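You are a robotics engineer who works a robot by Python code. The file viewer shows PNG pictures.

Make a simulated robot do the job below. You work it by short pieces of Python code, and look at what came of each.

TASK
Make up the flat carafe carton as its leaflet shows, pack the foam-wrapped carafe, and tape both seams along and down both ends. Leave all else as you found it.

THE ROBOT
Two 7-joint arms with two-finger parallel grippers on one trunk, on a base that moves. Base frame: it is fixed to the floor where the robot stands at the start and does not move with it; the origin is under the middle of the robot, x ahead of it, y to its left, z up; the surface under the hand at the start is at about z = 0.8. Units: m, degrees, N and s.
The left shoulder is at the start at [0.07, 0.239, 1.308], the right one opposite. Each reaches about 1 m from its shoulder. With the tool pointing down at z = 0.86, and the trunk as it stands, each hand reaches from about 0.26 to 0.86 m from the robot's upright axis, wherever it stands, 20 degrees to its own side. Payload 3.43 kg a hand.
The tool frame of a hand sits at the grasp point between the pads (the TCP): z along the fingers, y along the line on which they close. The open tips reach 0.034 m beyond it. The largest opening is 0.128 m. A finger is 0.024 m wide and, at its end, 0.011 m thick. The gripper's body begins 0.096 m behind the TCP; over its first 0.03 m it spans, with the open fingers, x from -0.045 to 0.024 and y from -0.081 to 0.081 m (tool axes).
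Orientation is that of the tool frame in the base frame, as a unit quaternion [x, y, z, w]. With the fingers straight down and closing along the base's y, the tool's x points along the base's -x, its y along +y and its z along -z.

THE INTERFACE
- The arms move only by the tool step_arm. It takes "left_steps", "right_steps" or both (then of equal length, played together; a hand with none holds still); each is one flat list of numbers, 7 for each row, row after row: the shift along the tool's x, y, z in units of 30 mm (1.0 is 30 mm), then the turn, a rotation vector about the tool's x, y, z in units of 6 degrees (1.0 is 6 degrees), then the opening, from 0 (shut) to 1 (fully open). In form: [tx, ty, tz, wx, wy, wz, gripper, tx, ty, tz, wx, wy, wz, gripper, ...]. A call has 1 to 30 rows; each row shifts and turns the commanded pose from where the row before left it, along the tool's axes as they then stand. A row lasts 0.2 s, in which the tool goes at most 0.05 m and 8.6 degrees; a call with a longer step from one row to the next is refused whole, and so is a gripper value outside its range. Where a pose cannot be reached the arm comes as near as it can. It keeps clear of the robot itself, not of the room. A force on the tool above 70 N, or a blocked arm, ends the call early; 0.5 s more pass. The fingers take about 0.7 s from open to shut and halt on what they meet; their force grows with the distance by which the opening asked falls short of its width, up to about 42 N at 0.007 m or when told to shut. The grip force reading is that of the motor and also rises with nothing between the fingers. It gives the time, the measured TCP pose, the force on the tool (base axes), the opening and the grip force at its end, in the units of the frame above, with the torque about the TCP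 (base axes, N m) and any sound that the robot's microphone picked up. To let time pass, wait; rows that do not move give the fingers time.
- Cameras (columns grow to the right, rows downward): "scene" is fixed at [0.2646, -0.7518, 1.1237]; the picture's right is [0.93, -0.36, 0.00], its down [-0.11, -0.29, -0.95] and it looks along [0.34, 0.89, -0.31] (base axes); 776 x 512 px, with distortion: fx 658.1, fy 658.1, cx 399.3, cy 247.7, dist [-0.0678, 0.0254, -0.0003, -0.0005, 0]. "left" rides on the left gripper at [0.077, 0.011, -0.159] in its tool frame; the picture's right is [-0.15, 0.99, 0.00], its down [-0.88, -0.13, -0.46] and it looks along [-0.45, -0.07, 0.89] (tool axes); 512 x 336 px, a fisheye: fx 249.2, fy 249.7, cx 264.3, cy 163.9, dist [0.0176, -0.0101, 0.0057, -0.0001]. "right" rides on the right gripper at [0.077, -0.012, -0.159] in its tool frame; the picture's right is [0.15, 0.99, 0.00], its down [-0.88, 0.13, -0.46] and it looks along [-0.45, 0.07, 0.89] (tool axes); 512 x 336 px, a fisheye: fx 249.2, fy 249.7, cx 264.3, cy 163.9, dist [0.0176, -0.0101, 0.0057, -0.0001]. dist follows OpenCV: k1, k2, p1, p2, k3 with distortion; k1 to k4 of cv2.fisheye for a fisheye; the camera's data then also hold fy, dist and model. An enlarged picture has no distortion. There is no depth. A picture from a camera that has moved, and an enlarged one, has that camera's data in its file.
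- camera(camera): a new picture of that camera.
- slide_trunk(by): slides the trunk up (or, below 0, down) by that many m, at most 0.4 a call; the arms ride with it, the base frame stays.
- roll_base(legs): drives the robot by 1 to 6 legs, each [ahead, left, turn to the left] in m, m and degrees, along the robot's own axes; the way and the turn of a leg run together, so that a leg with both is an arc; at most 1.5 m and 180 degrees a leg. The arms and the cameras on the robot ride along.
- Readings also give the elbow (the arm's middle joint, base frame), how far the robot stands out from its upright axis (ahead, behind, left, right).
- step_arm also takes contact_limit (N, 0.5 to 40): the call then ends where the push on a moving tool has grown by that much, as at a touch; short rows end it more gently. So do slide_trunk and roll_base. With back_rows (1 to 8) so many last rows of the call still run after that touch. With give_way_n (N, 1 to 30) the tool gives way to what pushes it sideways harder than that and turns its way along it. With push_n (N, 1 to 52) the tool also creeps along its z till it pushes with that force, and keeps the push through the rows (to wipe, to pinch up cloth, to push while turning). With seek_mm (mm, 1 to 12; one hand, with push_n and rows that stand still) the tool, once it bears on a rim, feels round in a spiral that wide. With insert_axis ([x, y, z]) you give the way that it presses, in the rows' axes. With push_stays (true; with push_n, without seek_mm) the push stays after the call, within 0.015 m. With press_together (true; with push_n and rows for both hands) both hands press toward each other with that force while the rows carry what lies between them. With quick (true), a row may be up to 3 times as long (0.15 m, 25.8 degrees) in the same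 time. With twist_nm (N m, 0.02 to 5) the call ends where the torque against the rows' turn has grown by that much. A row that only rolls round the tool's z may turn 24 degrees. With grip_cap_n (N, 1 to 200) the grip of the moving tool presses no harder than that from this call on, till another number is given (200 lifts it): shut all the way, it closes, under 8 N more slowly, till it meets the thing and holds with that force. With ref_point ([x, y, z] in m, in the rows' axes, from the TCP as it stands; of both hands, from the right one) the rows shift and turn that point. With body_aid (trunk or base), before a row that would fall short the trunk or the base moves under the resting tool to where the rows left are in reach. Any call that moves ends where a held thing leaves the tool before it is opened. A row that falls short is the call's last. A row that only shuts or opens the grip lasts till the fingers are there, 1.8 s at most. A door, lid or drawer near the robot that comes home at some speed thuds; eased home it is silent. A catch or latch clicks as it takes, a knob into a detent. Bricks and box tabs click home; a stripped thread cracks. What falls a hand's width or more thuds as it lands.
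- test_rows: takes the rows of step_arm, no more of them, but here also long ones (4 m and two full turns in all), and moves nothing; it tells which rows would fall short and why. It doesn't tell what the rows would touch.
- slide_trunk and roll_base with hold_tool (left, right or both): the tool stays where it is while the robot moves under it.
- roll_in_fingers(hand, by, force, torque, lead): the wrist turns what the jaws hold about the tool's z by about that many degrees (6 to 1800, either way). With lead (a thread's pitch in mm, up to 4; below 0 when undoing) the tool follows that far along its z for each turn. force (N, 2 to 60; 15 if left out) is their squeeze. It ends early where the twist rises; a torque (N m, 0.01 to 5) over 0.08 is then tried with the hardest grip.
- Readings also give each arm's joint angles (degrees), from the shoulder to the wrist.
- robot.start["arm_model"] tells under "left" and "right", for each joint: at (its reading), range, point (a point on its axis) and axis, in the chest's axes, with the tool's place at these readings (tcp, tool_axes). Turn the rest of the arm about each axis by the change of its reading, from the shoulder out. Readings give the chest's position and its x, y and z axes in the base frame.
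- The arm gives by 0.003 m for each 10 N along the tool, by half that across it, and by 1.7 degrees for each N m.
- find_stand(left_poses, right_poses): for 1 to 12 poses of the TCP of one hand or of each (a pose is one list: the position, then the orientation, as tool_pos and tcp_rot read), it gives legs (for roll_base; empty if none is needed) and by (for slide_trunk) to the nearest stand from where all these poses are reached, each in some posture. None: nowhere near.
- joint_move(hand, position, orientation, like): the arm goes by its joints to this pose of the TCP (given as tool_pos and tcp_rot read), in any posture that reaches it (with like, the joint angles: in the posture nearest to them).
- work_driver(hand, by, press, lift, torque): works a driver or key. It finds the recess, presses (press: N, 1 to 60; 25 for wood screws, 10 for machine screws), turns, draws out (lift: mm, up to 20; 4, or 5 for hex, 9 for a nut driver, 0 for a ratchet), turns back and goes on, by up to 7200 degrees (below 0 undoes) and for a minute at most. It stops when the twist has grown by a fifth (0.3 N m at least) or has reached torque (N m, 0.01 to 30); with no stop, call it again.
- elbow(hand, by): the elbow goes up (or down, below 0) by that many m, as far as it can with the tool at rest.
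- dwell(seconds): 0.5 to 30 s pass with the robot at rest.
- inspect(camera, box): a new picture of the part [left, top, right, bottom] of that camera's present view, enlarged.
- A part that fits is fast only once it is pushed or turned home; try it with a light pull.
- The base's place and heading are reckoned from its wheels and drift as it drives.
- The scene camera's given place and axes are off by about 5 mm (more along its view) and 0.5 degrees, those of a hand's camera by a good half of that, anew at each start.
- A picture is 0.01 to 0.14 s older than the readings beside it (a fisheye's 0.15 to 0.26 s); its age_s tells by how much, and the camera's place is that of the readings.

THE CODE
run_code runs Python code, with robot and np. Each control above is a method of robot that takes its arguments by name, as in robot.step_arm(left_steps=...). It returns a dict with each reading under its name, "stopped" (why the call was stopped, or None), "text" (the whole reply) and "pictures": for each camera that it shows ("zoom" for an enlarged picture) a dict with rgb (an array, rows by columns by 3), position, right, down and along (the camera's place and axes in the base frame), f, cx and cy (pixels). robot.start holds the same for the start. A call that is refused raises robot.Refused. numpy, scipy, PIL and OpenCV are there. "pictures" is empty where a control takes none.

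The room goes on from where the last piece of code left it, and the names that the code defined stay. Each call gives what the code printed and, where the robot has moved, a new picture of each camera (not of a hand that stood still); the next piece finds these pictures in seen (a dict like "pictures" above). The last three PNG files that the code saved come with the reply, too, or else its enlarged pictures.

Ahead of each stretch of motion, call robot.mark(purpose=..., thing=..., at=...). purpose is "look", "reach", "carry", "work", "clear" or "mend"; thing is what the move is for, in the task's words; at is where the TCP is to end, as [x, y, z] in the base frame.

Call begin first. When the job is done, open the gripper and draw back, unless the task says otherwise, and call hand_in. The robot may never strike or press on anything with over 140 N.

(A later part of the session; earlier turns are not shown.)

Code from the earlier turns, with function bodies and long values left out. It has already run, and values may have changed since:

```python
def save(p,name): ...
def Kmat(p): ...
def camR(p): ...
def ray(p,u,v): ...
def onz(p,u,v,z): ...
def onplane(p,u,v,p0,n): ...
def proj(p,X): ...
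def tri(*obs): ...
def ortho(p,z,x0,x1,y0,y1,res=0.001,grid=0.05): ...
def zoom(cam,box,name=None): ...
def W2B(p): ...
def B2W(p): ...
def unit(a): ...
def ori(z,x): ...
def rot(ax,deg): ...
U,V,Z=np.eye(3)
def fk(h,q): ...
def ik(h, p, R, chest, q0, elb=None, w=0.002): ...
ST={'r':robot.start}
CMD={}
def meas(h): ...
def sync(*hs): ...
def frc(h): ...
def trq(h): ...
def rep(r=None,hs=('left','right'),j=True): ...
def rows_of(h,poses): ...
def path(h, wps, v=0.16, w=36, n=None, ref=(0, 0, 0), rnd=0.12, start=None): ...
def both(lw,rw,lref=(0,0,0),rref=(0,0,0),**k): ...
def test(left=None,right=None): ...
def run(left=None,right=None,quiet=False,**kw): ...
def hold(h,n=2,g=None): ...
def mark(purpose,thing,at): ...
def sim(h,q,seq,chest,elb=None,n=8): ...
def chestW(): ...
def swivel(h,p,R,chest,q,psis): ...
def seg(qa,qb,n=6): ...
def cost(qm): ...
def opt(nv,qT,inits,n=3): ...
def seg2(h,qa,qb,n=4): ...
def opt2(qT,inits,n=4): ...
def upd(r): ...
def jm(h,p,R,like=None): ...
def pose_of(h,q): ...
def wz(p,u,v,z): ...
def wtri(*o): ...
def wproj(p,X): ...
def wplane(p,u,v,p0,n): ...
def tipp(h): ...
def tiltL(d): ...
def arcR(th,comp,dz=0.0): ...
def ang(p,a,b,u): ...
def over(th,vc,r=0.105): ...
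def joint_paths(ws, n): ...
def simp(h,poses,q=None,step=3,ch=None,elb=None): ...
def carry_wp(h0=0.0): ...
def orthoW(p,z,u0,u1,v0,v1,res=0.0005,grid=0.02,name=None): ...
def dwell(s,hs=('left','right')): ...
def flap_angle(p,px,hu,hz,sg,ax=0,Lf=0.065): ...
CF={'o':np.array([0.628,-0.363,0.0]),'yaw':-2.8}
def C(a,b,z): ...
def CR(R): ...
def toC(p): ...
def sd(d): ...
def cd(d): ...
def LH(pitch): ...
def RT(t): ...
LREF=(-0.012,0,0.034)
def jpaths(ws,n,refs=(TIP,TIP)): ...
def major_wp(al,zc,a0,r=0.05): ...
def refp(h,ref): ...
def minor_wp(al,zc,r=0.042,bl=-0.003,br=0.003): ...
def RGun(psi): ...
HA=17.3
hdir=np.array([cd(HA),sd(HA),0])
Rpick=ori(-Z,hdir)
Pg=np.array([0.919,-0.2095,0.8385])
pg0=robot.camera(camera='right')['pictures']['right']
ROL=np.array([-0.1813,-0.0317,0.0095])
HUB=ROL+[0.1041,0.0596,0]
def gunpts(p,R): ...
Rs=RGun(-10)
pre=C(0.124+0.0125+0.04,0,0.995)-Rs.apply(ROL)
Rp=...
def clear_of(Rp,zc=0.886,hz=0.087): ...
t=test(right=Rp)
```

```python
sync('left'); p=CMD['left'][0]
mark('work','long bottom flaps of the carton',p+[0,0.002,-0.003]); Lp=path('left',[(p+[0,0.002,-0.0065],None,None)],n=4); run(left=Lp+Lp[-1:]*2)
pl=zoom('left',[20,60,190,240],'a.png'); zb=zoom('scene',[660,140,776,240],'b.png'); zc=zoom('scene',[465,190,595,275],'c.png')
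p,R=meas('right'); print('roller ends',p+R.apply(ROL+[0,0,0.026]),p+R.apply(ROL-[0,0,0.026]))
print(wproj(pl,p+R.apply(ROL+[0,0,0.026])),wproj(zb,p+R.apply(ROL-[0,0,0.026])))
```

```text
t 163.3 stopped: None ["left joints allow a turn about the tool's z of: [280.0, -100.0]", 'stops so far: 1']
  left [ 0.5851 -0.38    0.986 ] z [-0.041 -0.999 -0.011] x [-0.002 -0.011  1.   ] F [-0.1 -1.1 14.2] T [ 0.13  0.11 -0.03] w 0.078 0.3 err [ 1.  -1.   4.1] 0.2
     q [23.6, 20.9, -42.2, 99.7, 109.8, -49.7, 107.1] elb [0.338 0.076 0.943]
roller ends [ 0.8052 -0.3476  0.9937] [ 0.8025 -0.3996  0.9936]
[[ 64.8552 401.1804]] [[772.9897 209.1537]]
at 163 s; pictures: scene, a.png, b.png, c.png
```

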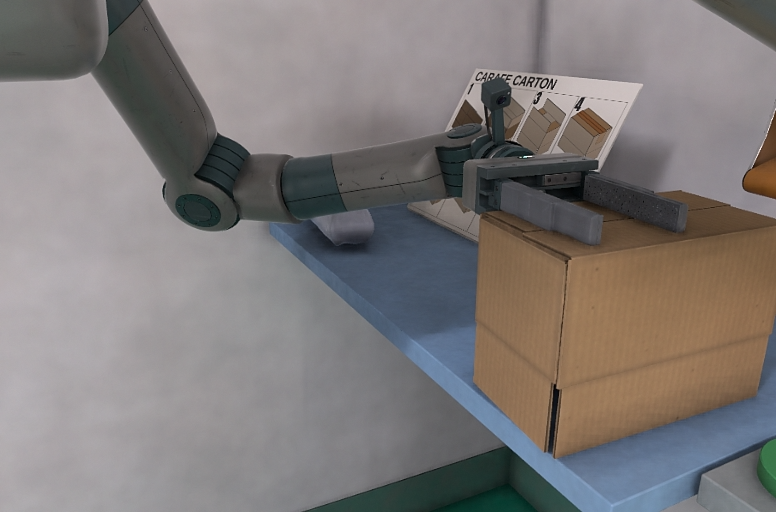

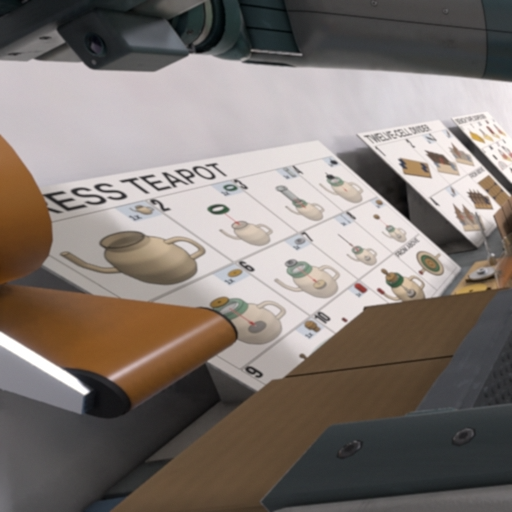

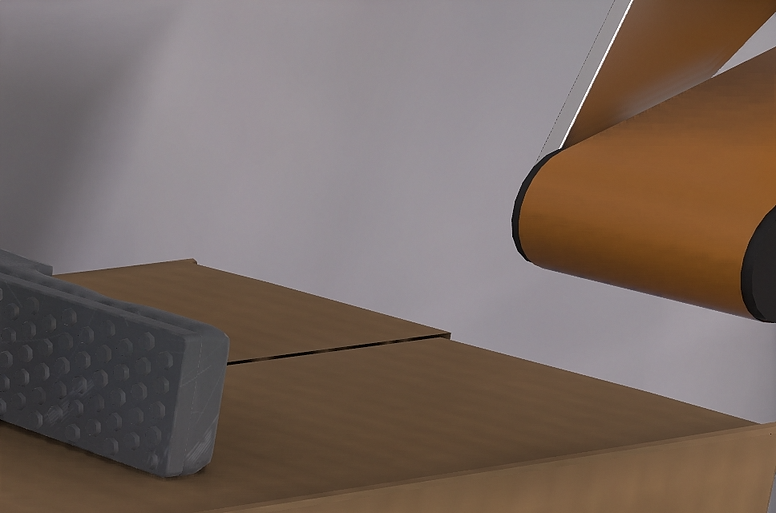

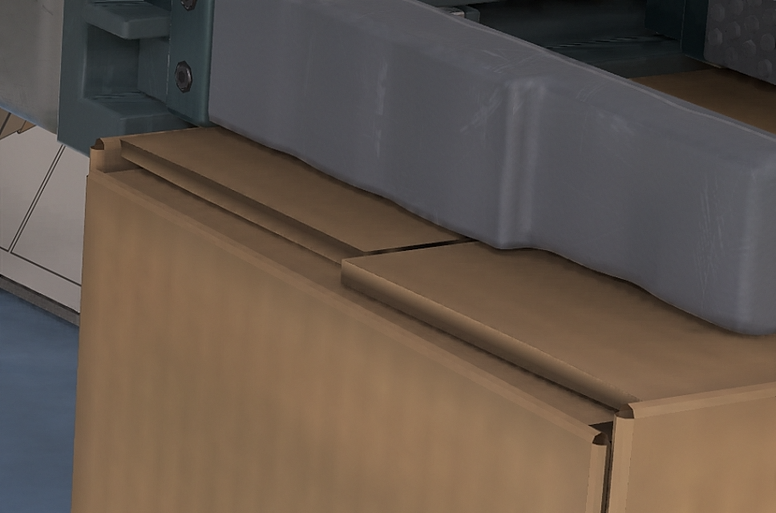

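```python
sf=wtri((zb,449,334),(pl,286,377)); print('seam far',sf,wz(zb,449,334,0.973),wz(pl,286,377,0.973))
rl=wtri((zb,548,205),(pl,102,394)); rr=wtri((zb,785,260),(pl,222,325)); print(rl,rr)
print('in tool',R.inv().apply((rl[0]+rr[0])/2-p))
pl2=zoom('left',[300,120,420,220],'a.png'); print('seam near',wz(zc,352,256,0.973),wz(zc,352,256,0.970))
print('corners',wz(zb,190,259,0.973),wz(pl,365,307,0.973),wz(zc,97,140,0.973),wz(zc,622,405,0.973))
```

```text
seam far (array([ 0.7502, -0.3754,  0.9713]), array([0.0014, 0.0014])) [ 0.7388 -0.383   0.973 ] [ 0.75  -0.375  0.973]
(array([ 0.8022, -0.3553,  0.988 ]), array([0.002, 0.002])) (array([ 0.7984, -0.4066,  0.9881]), array([0.0024, 0.0024]))
in tool [-0.1874 -0.0338  0.002 ]
seam near [ 0.5074 -0.3685  0.973 ] [ 0.5137 -0.3604  0.97  ]
corners [ 0.7466 -0.3174  0.973 ] [ 0.7514 -0.4427  0.973 ] [ 0.5103 -0.302   0.973 ] [ 0.4982 -0.4337  0.973 ]
at 163 s; pictures: a.png
```

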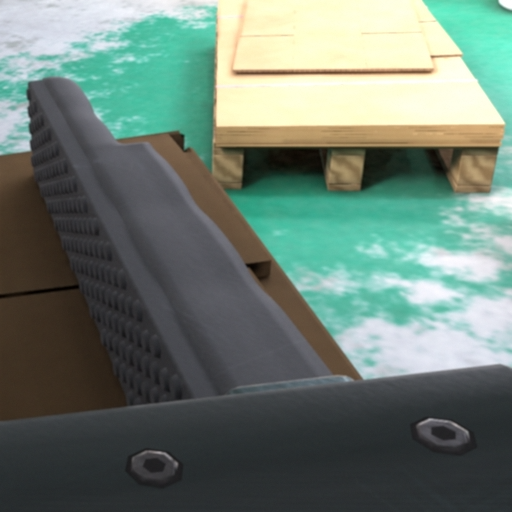

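```python
sn=wtri((zc,352,256),(pl2,256,264)); print(sn)
d=sf[0]-sn[0]; CF['yaw']=float(np.degrees(np.arctan2(d[1],d[0]))); CF['o']=(sf[0]+sn[0])/2*[1,1,0]; print(CF,np.linalg.norm(d))
ROL=np.array([-0.1857,-0.0338,0.002]); HUB=ROL+[0.1041,0.0596,0]; BLD=ROL+[0.0123,0.026,0]
ZTOP=0.973
def gstate():
    p,R=meas('right'); x=rot(Z,-CF['yaw']).apply(R.apply(U)); Rm=rot(Z,-CF['yaw'])
    print('  roller',toC(p+R.apply(ROL)).round(4),'psi',round(np.degrees(np.arctan2(-x[0],x[2])),1),'Fnet',Rm.apply(frc('right')+[0,0,4.7]).round(1),'T',Rm.apply(trq('right')-np.cross(R.apply([-0.066,0.015,0.01]),[0,0,-4.7])).round(2),'w',ST['r']['right_grip_width'],'| left F',Rm.apply(frc('left')).round(1),Rm.apply(trq('left')).round(2),'|',ST['r']['stopped'],[l for l in ST['r']['text'].split('\n') if 'sound' in l or 'heard' in l])
def G(a,z,psi,b=0): return (C(a,b,z),RGun(psi),0)
if abs(CF['yaw']+2.5)<1.5:
    sync('right'); p=CMD['left'][0]
    Rp=path('right',[G(0.162,0.94,-10),G(0.146,0.913,-10)],ref=ROL,v=0.08); Lp=path('left',[(p+[0,0,-0.0025],None,None)],n=len(Rp))
    mark('work','bottom seam of the carton',Rp[-1][0]); run(left=Lp,right=Rp,quiet=True); gstate()
    Rp=path('right',[G(0.126,0.913,-10)],ref=ROL,v=0.01); run(right=Rp,contact_limit=4,quiet=True); gstate(); rep()
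```

```text
(array([ 0.5116, -0.3654,  0.9719]), array([0.0015, 0.0015]))
{'o': array([ 0.6309, -0.3704,  0.    ]), 'yaw': -2.3999273805257855} 0.2388102175368549
  roller [0.1445 0.0012 0.9136] psi -10.1 Fnet [ 0.1 -0.7  0.1] T [-0. -0.  0.] w 0.0218 | left F [ 0.1 -1.2 19.3] [ 0.15  0.13 -0.1 ] | None []
  roller [0.1373 0.0024 0.9128] psi -9.0 Fnet [3.8 0.1 0.1] T [-0.01 -0.36 -0.06] w 0.0218 | left F [-1.   1.   5.1] [ 0.11  0.07 -0.01] | stopped in row 11 (right hand): the force on the tool changed by as much as was asked; the commanded pose now lies on the row's line, as far along as the tool got []
t 168.2 stopped: stopped in row 11 (right hand): the force on the tool changed by as much as was asked; the commanded pose now lies on the row's line, as far along as the tool got ["right joints allow a turn about the tool's z of: [290.0, -100.0]", 'stops so far: 1', "stopped in row 11 (right hand): the force on the tool changed by as much as was asked; the commanded pose now lies on the row's line, as far along as the tool got"]
  left [ 0.583  -0.3798  0.9865] z [-0.042 -0.999 -0.014] x [-0.001 -0.014  1.   ] F [-1.   1.   5.1] T [ 0.12  0.07 -0.01] w 0.078 0.0 err [-1.1 -0.8  7.1] 0.2
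     q [23.8, 21.1, -42.3, 100.2, 109.4, -49.4, 107.8] elb [0.34  0.076 0.945]
  right [ 0.8305 -0.3784  1.0909] z [0.039 0.999 0.001] x [ 0.156 -0.008  0.988] F [ 3.8 -0.1 -4.6] T [-0.07 -0.33 -0.06] w 0.0218 42.2 err [0. 0. 0.] 0.0
     q [50.4, 21.2, -31.7, 58.5, -54.9, 74.4, -72.5] elb [ 0.481 -0.673  1.072]
at 168 s; pictures: scene, right
```

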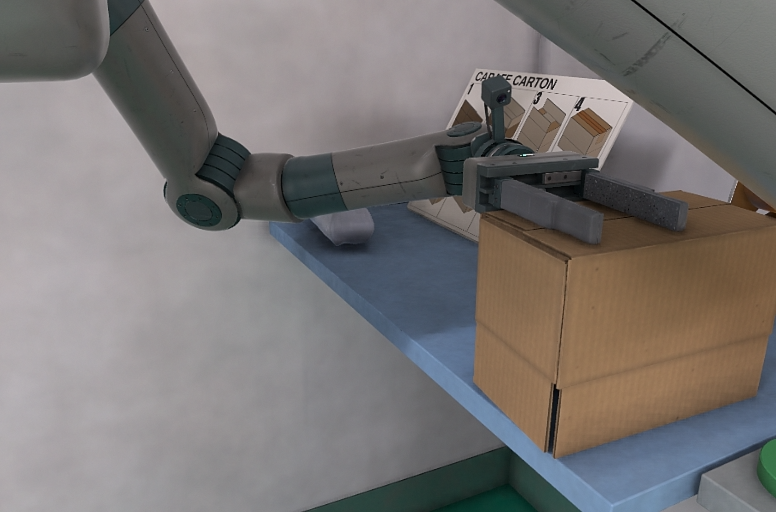

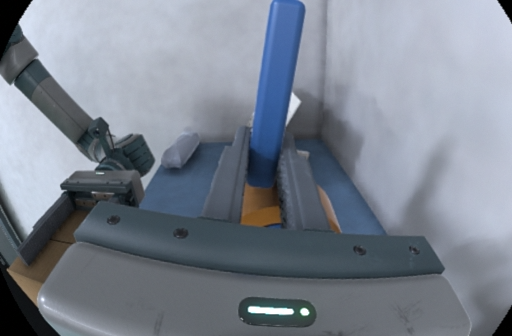

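```python
sync(); pL=CMD['left'][0]
Rp=path('right',[G(0.1343,0.913,-9,b=0.001)],ref=ROL,n=4); Lp=path('left',[(pL+[0.001,0,-0.0062],None,None)],n=4)
run(left=Lp+Lp[-1:]*3,right=Rp+Rp[-1:]*3,quiet=True); gstate()
Rp=path('right',[G(0.1343,0.935,-9,b=0.001)],ref=ROL,v=0.03); run(right=Rp+Rp[-1:]*3,quiet=True); gstate()
```

```text
roller [ 0.1363 -0.0007  0.9113] psi -8.4 Fnet [ 5.5 -0.7  1. ] T [ 0.03 -1.04 -0.14] w 0.0218 | left F [-5.6  1.  16.5] [0.18 0.14 0.  ] | None []
  roller [ 0.1361 -0.0008  0.9332] psi -8.6 Fnet [ 4.7 -0.5  0.6] T [ 0.   -0.86 -0.12] w 0.0218 | left F [-6.   0.9 16.6] [0.18 0.09 0.03] | None ['heard: rip']
at 172 s; pictures: scene, right
```

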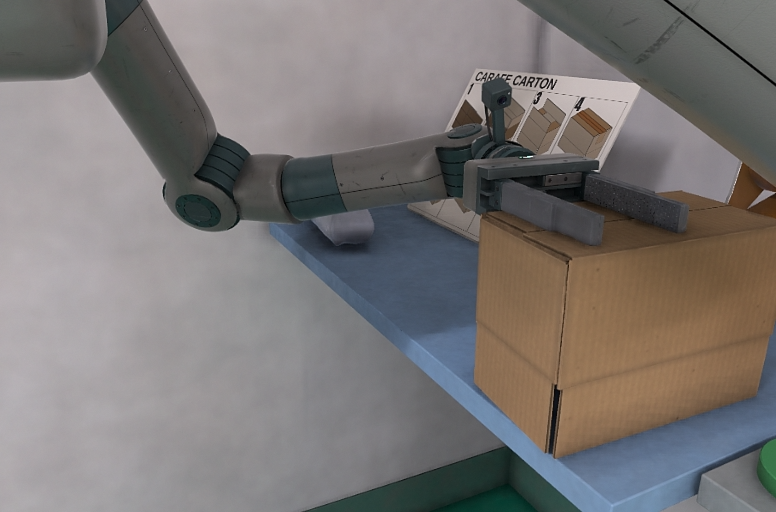

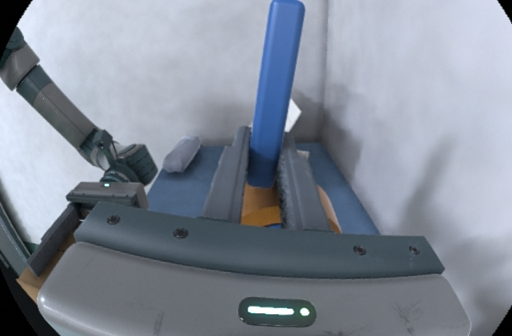

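```python
wp=[G(0.1343,0.969,-9,0.001),G(0.1335,0.976,-9,0.001),G(0.129,0.982,-9,0.001),G(0.121,0.9848,-9,0.001),G(0.09,0.9848,-8,0.001)]
Rp=path('right',wp,ref=ROL,v=0.03,rnd=0.05); mark('work','bottom seam of the carton',Rp[-1][0]); run(right=Rp+Rp[-1:]*2,quiet=True); gstate()
pl=zoom('left',[20,70,190,240],'a.png'); zb=zoom('scene',[640,130,776,250],'b.png')
```

```text
roller [ 0.086  -0.0014  0.9855] psi -9.0 Fnet [ 0.4 -0.4  0. ] T [-0.02  0.02  0.  ] w 0.0218 | left F [-2.8  0.1 19.4] [0.17 0.17 0.03] | None ['heard: rip, rip']
at 176 s; pictures: scene, right, a.png, b.png
```

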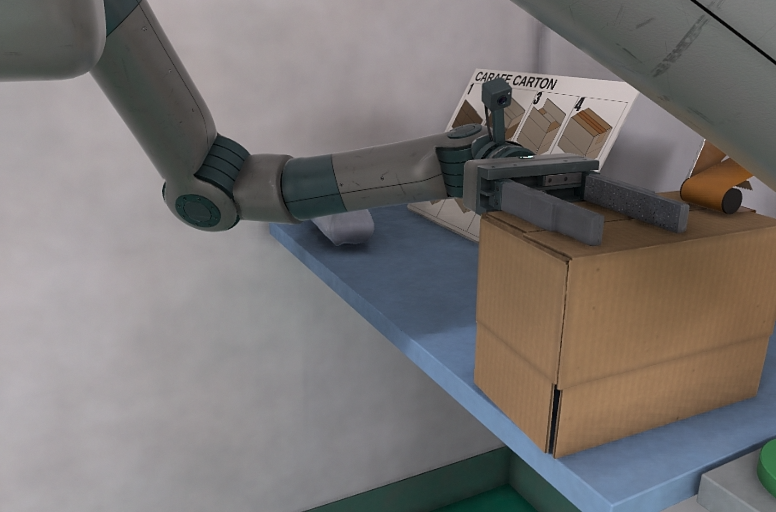

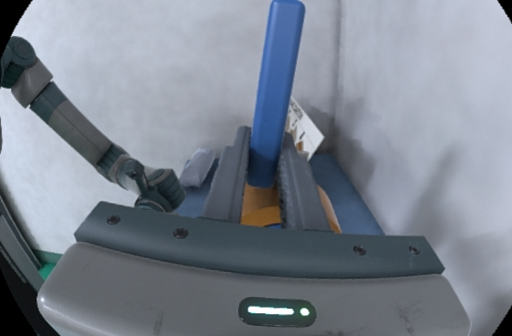

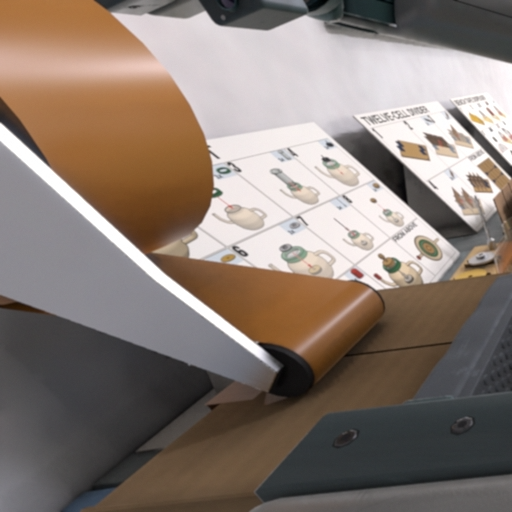

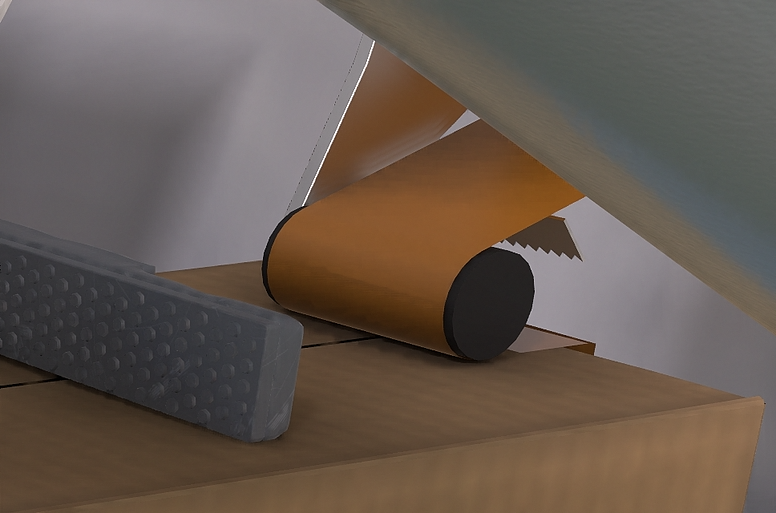

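```python
Rp=path('right',[G(0.09,0.9805,-8,0.002)],ref=ROL,n=4); run(right=Rp+Rp[-1:]*3,quiet=True); gstate()
pl=zoom('left',[70,170,140,230],'a.png'); zb=zoom('scene',[690,170,776,230],'b.png')
```

```text
roller [0.085  0.0003 0.9855] psi -9.4 Fnet [ 0.5 -0.1  6.8] T [ 0.07  0.29 -0.04] w 0.0218 | left F [-1.9 -0.5 17.8] [ 0.19  0.19 -0.01] | None ['heard: rip']
at 177 s; pictures: scene, a.png, b.png
```

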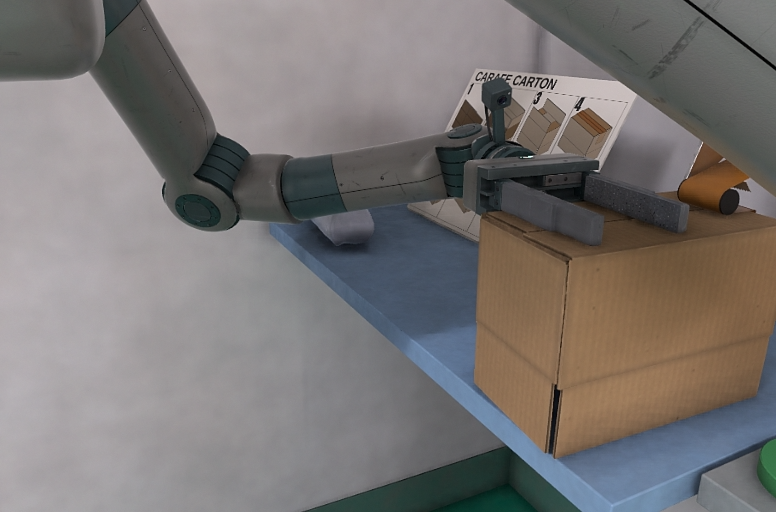

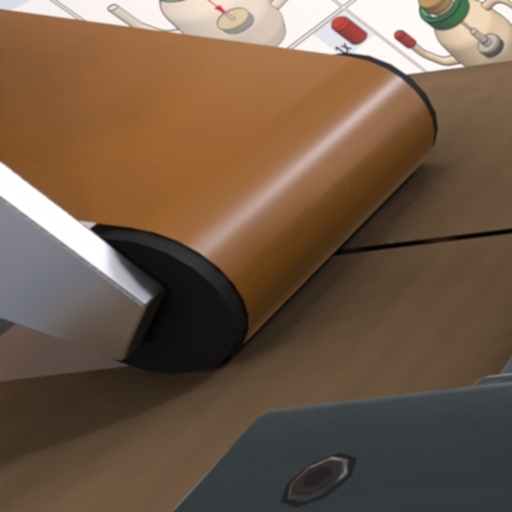

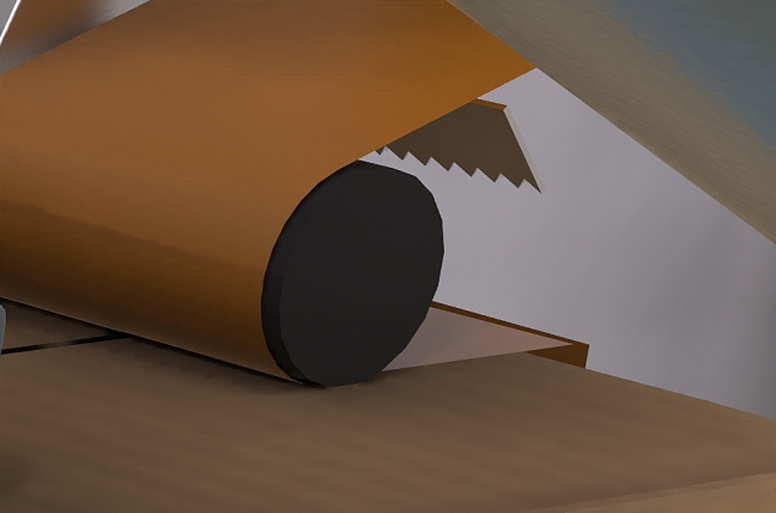

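```python
Rp=path('right',[G(0.036,0.9797,-3,0.002)],ref=ROL,v=0.04); mark('work','bottom seam of the carton',Rp[-1][0]); run(right=Rp+Rp[-1:]*2,quiet=True); gstate()
pl=zoom('left',[60,130,190,240],'a.png'); zb=zoom('scene',[660,160,776,240],'b.png')
```

```text
roller [0.0311 0.0015 0.9847] psi -4.4 Fnet [ 1.6 -0.4  8.6] T [ 0.13  0.25 -0.02] w 0.0218 | left F [-2.2  0.  17.5] [ 0.21  0.17 -0.02] | None ['heard: rip, rip']
at 180 s; pictures: scene, right, a.png, b.png
```

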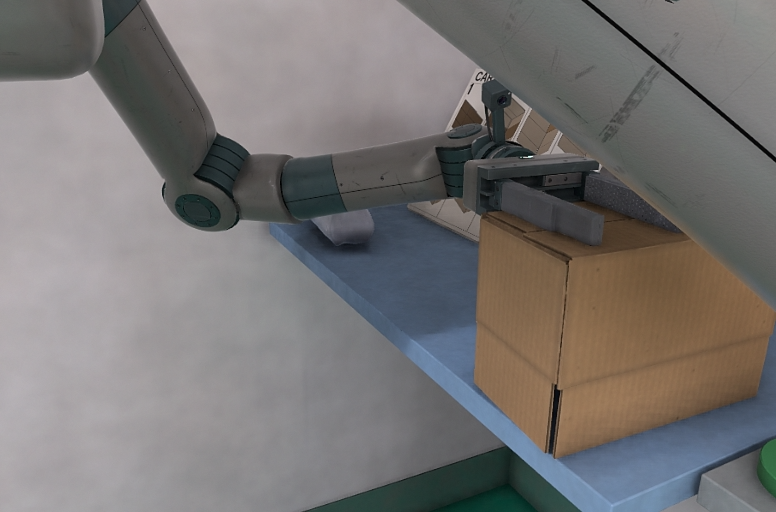

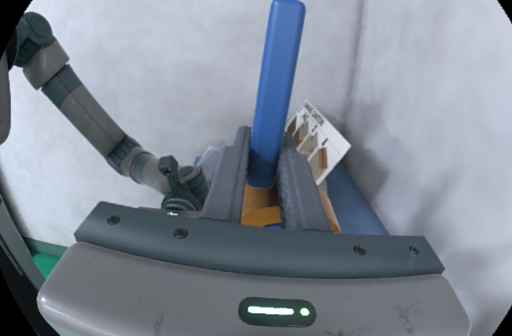

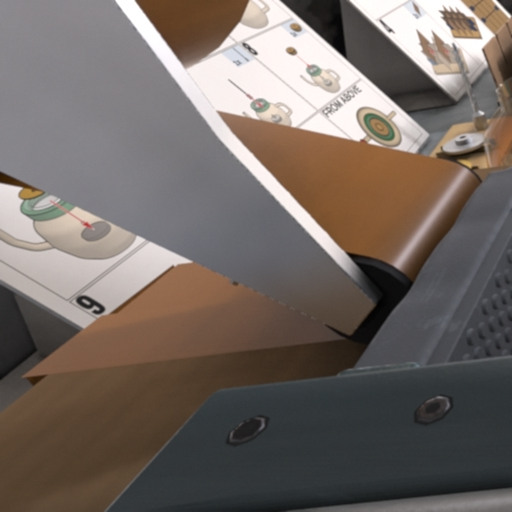

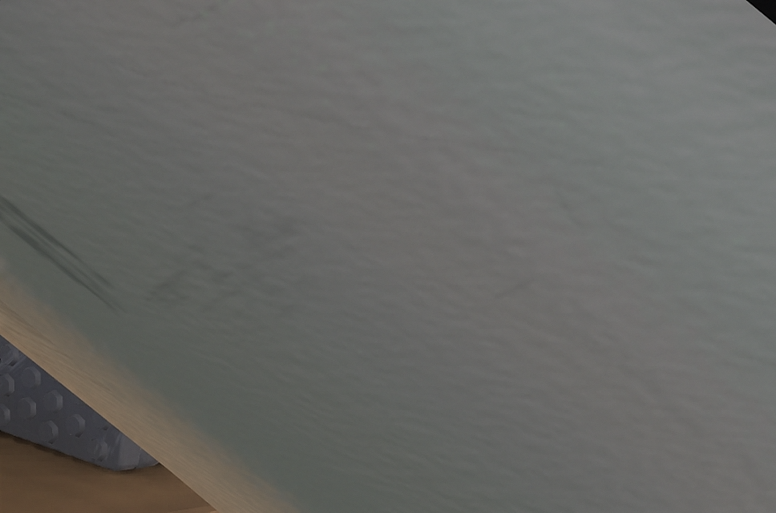

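```python
RH2=rot(Z,15)*LH(4)
l0=toC(CMD['left'][0]+CMD['left'][1].apply(LREF)); print(l0,toC(refp('left',LREF)))
Lp=hold('left',2)+path('left',[(C(l0[0],l0[1],0.981),None,None),(C(l0[0]-0.004,-0.03,0.986),None,None),(C(-0.083,0.050,0.984),RH2,0.31),(C(-0.083,0.050,0.967),RH2,0.31)],ref=LREF,v=0.07)
Rp=path('right',[G(0.036,0.9778,-3,0.002)],ref=ROL,n=3); Rp+=Rp[-1:]*(len(Lp)-3)
mark('work','long bottom flaps of the carton',Lp[-1][0]); run(left=Lp+Lp[-1:]*2,right=Rp+Rp[-1:]*2,quiet=True); gstate(); print(toC(refp('left',LREF)))
pl=zoom('left',[60,90,330,240],'a.png')
```

```text
[-0.0465 -0.0452  0.9678] [-0.0456 -0.0466  0.9736]
  roller [0.0304 0.0018 0.9846] psi -4.6 Fnet [ 1.9 -0.6 13. ] T [ 0.13  0.34 -0.01] w 0.0218 | left F [ 0.1  0.5 16.4] [-0.58 -0.11 -0.02] | None []
[-0.0822  0.0497  0.9729]
at 183 s; pictures: scene, left, a.png
```

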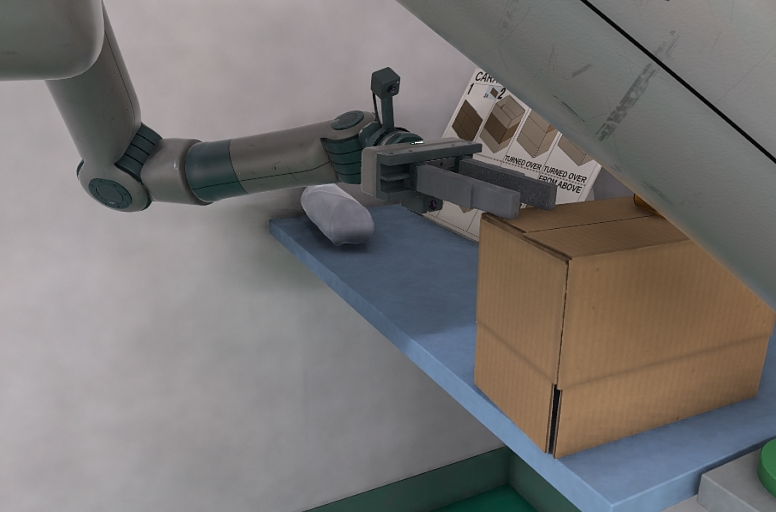

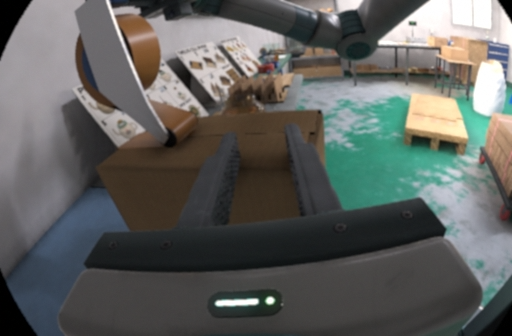

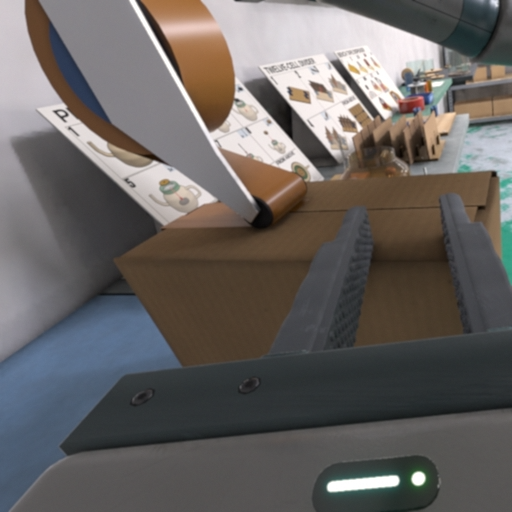

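```python
Rp=path('right',[G(-0.02,0.979,8,0.001),G(-0.106,0.9798,32,0.0)],ref=ROL,v=0.07,w=20)
t=test(right=Rp+path('right',[G(-0.1285,0.968,52),G(-0.1285,0.905,56)],ref=ROL,start=Rp[-1]))
mark('work','bottom seam of the carton',Rp[-1][0]); run(right=Rp+Rp[-1:]*2,quiet=True); gstate(); rep()
pl=zoom('left',[80,70,380,220],'a.png')
```

```text
TEST right hand would fall short: row 24, 25 (row 24: joint 4 at its end (1 is at the shoulder); short by 0.018 m and 4.0 degrees; another posture of the arm reaches the last pose; with body_aid the robot looks for a place from which the rows are in reach)
  roller [-0.1099 -0.      0.9842] psi 30.7 Fnet [-0.1 -0.1  2. ] T [ 0.   -0.12  0.  ] w 0.0218 | left F [ 0.3  0.8 16.7] [-0.56 -0.15  0.02] | None ['heard: rip, rip']
t 188.0 stopped: None ["right joints allow a turn about the tool's z of: [360.0, -100.0]", 'heard: rip, rip', 'stops so far: 1']
  left [ 0.544  -0.2848  0.9864] z [ 0.22  -0.974 -0.043] x [ 0.008 -0.043  0.999] F [ 0.4  0.8 16.7] T [-0.56 -0.13  0.02] w 0.0399 0.1 err [ 1.2 -0.1  5.1] 1.5
     q [10.5, 34.7, -36.8, 117.6, 102.2, -34.6, 114.9] elb [0.241 0.171 0.955]
  right [ 0.4552 -0.3646  1.1611] z [ 0.045  0.999 -0.002] x [-0.511  0.024  0.86 ] F [-0.1 -0.1 -2.7] T [-0.04  0.1   0.  ] w 0.0218 42.2 err [0.  0.4 5.9] 1.3
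     q [11.4, 44.5, -20.1, 140.7, -71.9, 44.0, -73.6] elb [ 0.248 -0.83   1.006]
at 188 s; pictures: scene, right, a.png
```

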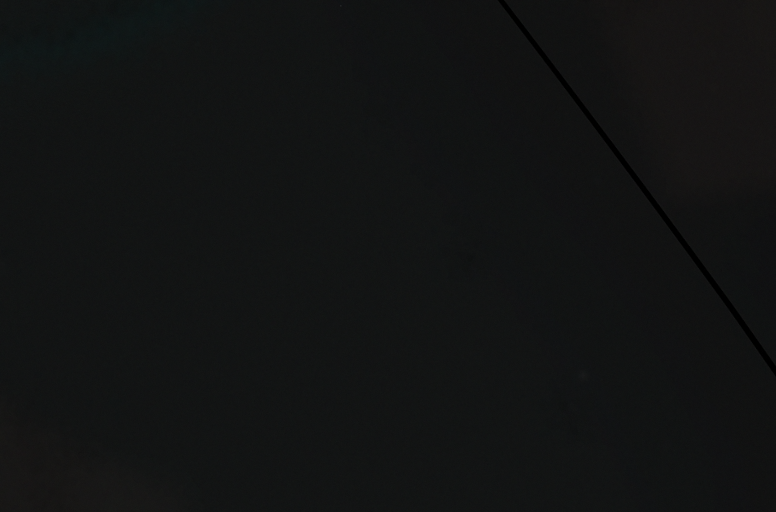

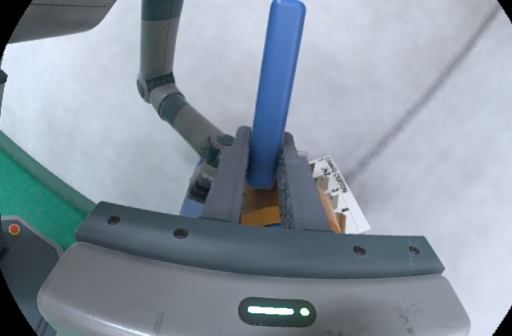

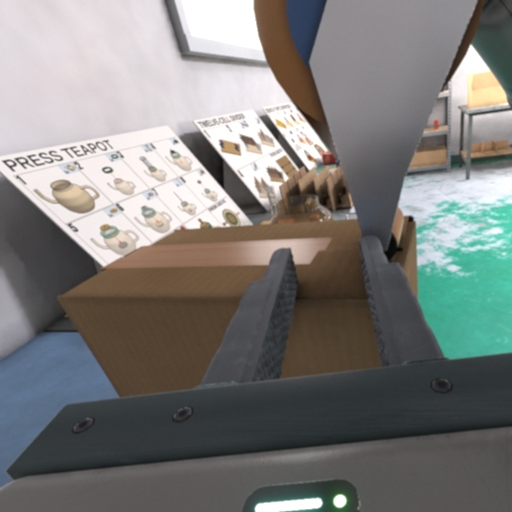

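```python
r=robot.slide_trunk(by=0.11,hold_tool='both'); upd(r); rep(); gstate(); print(toC(refp('left',LREF)))
```

```text
t 190.1 stopped: None ['heard: snap, rip', 'stops so far: 1']
  left [ 0.5441 -0.286   0.986 ] z [ 0.218 -0.975 -0.044] x [ 0.007 -0.044  0.999] F [ 0.2  0.2 15.7] T [-0.48 -0.1  -0.02] w 0.0399 0.1 err [0. 0. 0.] 0.0
     q [4.3, 27.5, -33.5, 101.6, 112.1, -42.5, 91.7] elb [0.211 0.127 1.033]
  right [ 0.4533 -0.3644  1.161 ] z [0.044 0.999 0.   ] x [-0.518  0.023  0.855] F [ 0.9  0.  -0.4] T [ 0.05 -0.03  0.03] w 0.0218 42.4 err [0. 0. 0.] 0.0
     q [-0.2, 39.8, -21.0, 130.1, -67.9, 49.2, -96.4] elb [ 0.182 -0.802  1.08 ]
  roller [-0.1104  0.0004  0.9847] psi 31.2 Fnet [0.9 0.1 4.3] T [ 0.09 -0.25  0.03] w 0.0218 | left F [ 0.2  0.2 15.7] [-0.48 -0.12 -0.02] | None ['heard: snap, rip']
[-0.0816  0.0484  0.9725]
at 190 s; pictures: scene
```

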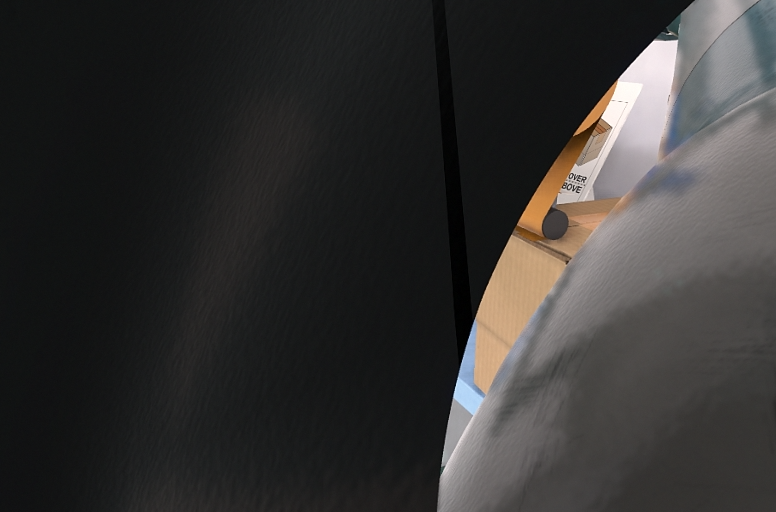

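```python
zoom('scene',[505,175,630,260],'a.png'); zoom('left',[150,95,340,165],'b.png'); zoom('scene',[520,120,620,250],'c.png');
```

```text
at 190 s; pictures: a.png, b.png, c.png
```

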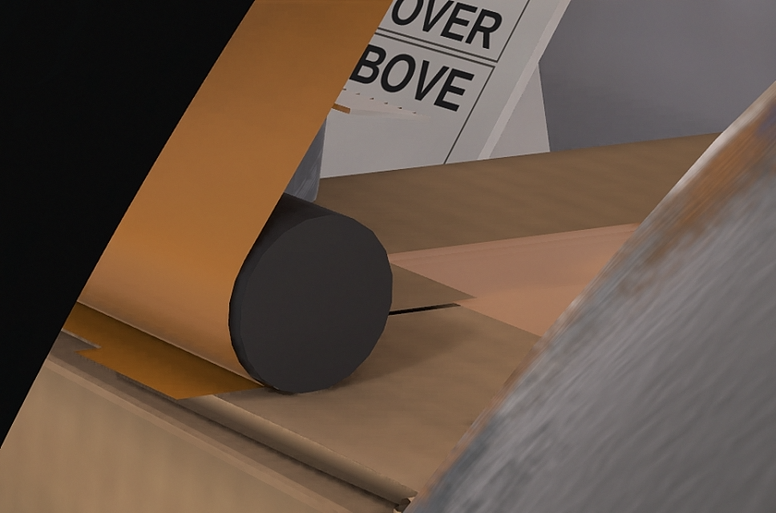

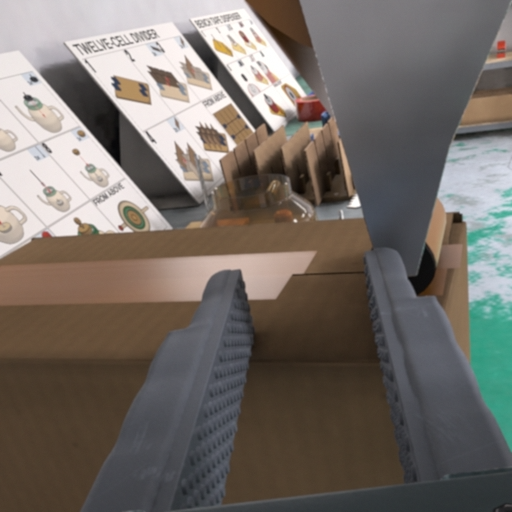

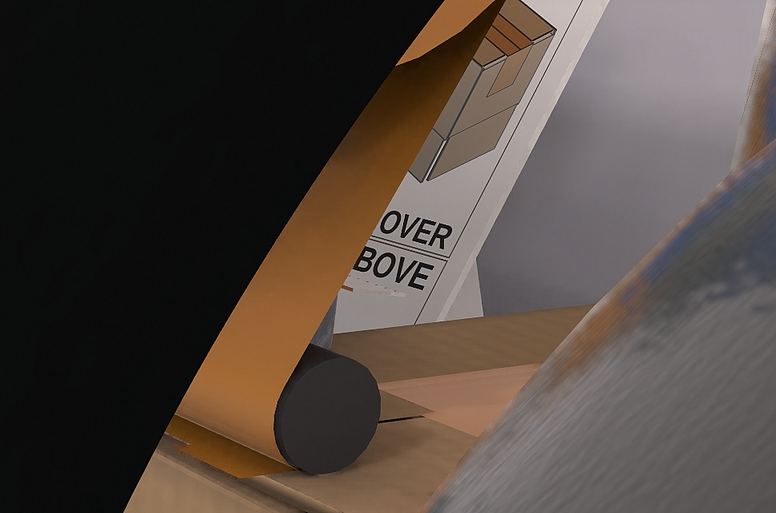

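```python
Rp=path('right',[G(-0.1195,0.9835,31.2,0.0)],ref=ROL,v=0.015); mark('work','bottom seam of the carton',Rp[-1][0]); run(right=Rp+Rp[-1:]*3,quiet=True); gstate()
zoom('scene',[495,175,620,260],'a.png'); zoom('left',[190,95,380,165],'b.png'); print(robot.camera(camera='left')['text'])
```

```text
roller [-0.1189 -0.0022  0.9845] psi 31.1 Fnet [-0.8 -1.5  2.7] T [ 0.07 -0.15  0.  ] w 0.0218 | left F [ 0.3 -0.  14.9] [-0.47 -0.11  0.  ] | None []
taken
at 192 s; pictures: scene, right, a.png, b.png
```

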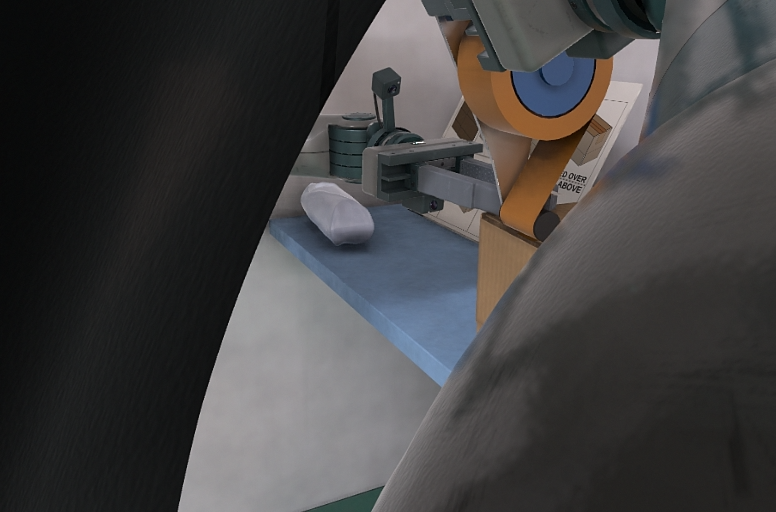

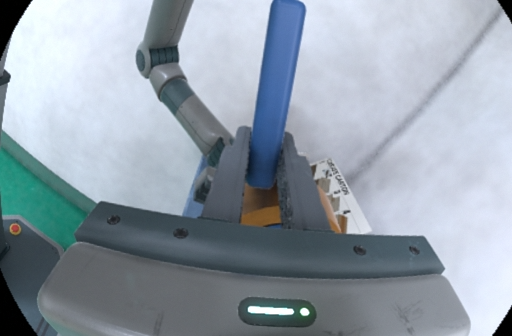

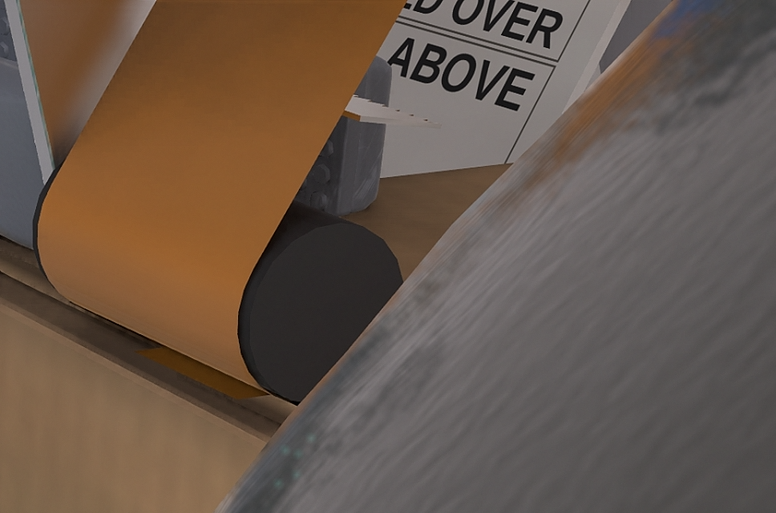

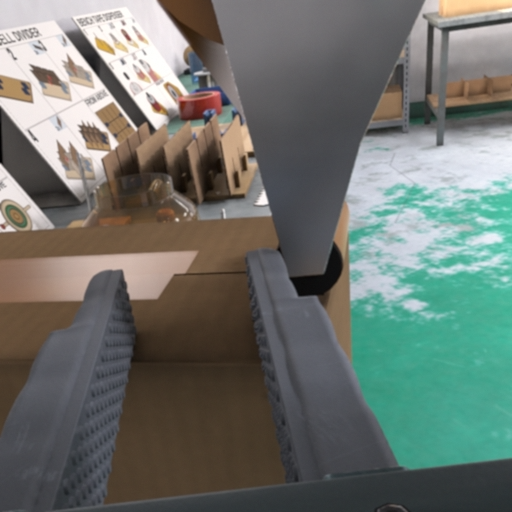

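```python
Rp=path('right',[G(-0.126,0.9805,36,0.001),G(-0.1315,0.975,43,0.001),G(-0.1325,0.967,48,0.001),G(-0.1325,0.955,50,0.001)],ref=ROL,v=0.04,w=15,rnd=0.05); t=test(right=Rp)
if 'every row' in t:
    mark('work','bottom seam of the carton',Rp[-1][0]); run(right=Rp+Rp[-1:]*5,quiet=True); gstate()
    zoom('scene',[465,175,610,300],'a.png'); zoom('left',[230,95,400,210],'b.png')
```

```text
TEST every row is in reach
  roller [-0.1244  0.0014  0.9665] psi 53.2 Fnet [-1.8 -0.  15.4] T [ 0.21 -1.98  0.03] w 0.0244 | left F [ 0.   0.6 14. ] [-0.48 -0.1   0.03] | None []
at 196 s; pictures: scene, right, a.png, b.png
```

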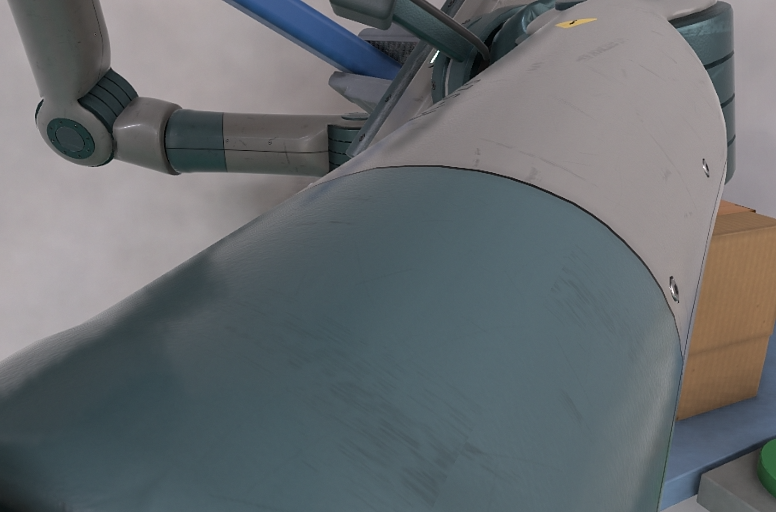

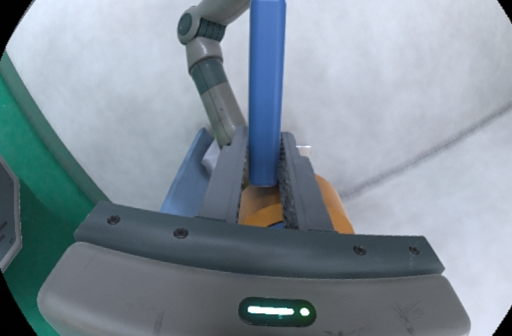

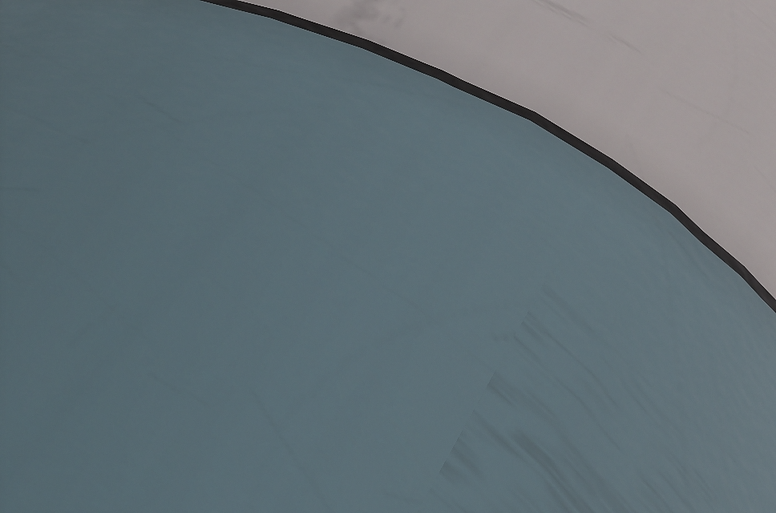

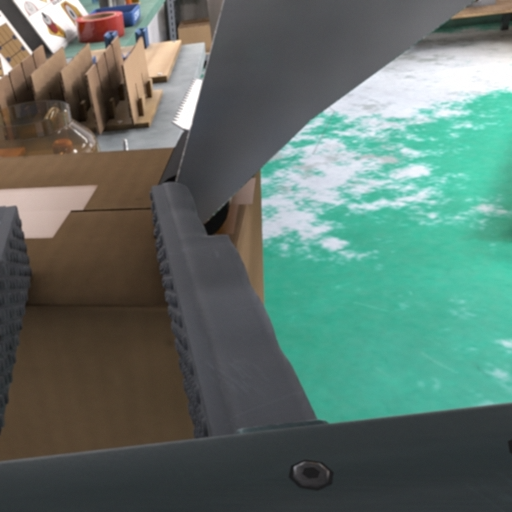

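```python
Rp=path('right',[G(-0.125,0.975,46,0.001),G(-0.118,0.9855,42,0.001)],ref=ROL,v=0.04,w=15,rnd=0.05)
mark('mend','bottom seam of the carton',Rp[-1][0]); run(right=Rp+Rp[-1:]*4,quiet=True); gstate()
zb=zoom('scene',[465,175,610,300],'a.png'); pl=zoom('left',[230,70,400,185],'b.png')
```

```text
roller [-0.1192 -0.0005  0.9856] psi 41.6 Fnet [-0.1  0.2  0.5] T [-0.01 -0.03 -0.02] w 0.022 | left F [-0.3 -0.2 14.2] [-0.46 -0.15 -0.02] | None []
at 199 s; pictures: scene, right, a.png, b.png
```

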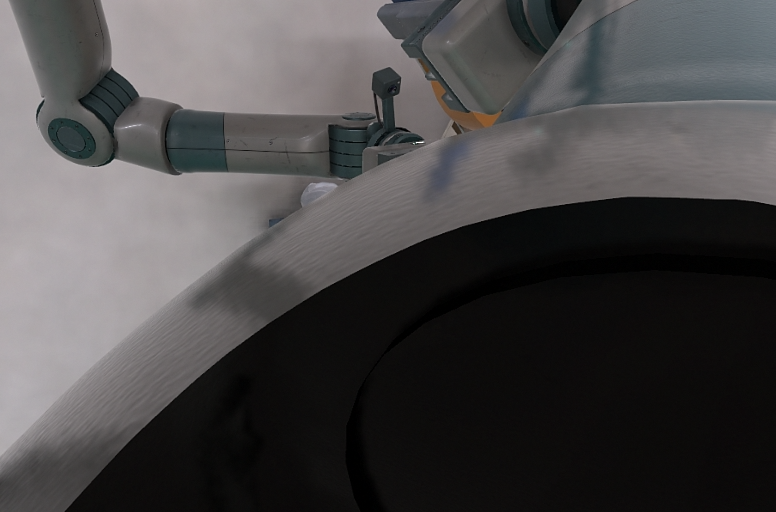

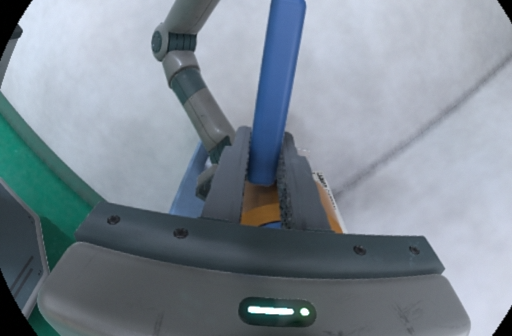

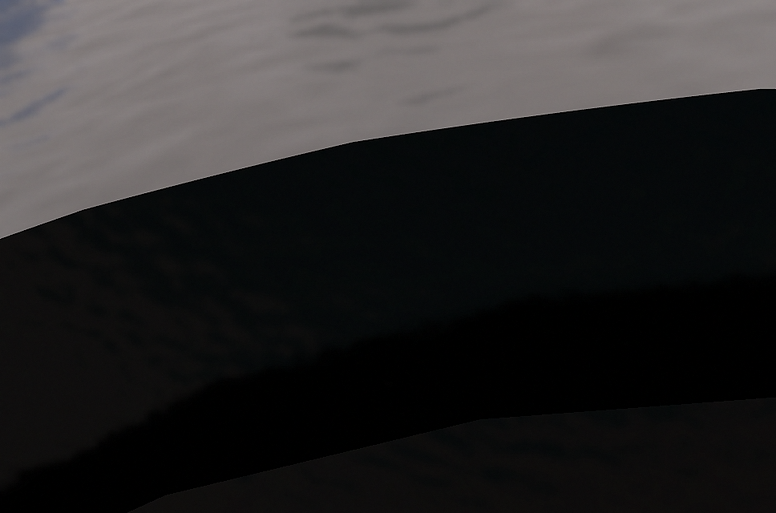

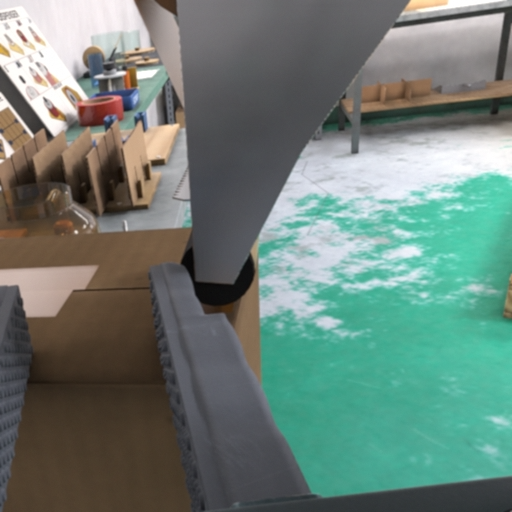

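```python
nb=rot(Z,CF['yaw']).apply(V)
def onb(p,u,v,b): return toC(wplane(p,u,v,C(0,b,0),nb))
pl3=zoom('left',[275,125,335,180],'a.png')
print('roller left end',onb(pl,216,270,0.026),'edge',onb(pl,253,272,0.026),'blade',onb(pl,188,165,-0.024),onb(pl,174,197,0.024))
print('strip end',toC(wz(pl,98,266,0.973)),toC(wz(pl,72,291,0.973)),toC(wz(pl,55,317,0.973)),'wall edge',toC(wz(pl,260,370,0.970)),toC(wz(pl,259,245,0.970)))
```

```text
roller left end [-0.1168  0.026   0.9901] edge [-0.1285  0.026   0.9888] blade [-0.1028 -0.024   1.0123] [-0.1049  0.024   1.0144]
strip end [-0.061  -0.0255  0.973 ] [-0.0567 -0.0002  0.973 ] [-0.0569  0.0229  0.973 ] wall edge [-0.1314  0.0557  0.97  ] [-0.1267 -0.0484  0.97  ]
at 199 s; pictures: a.png
```

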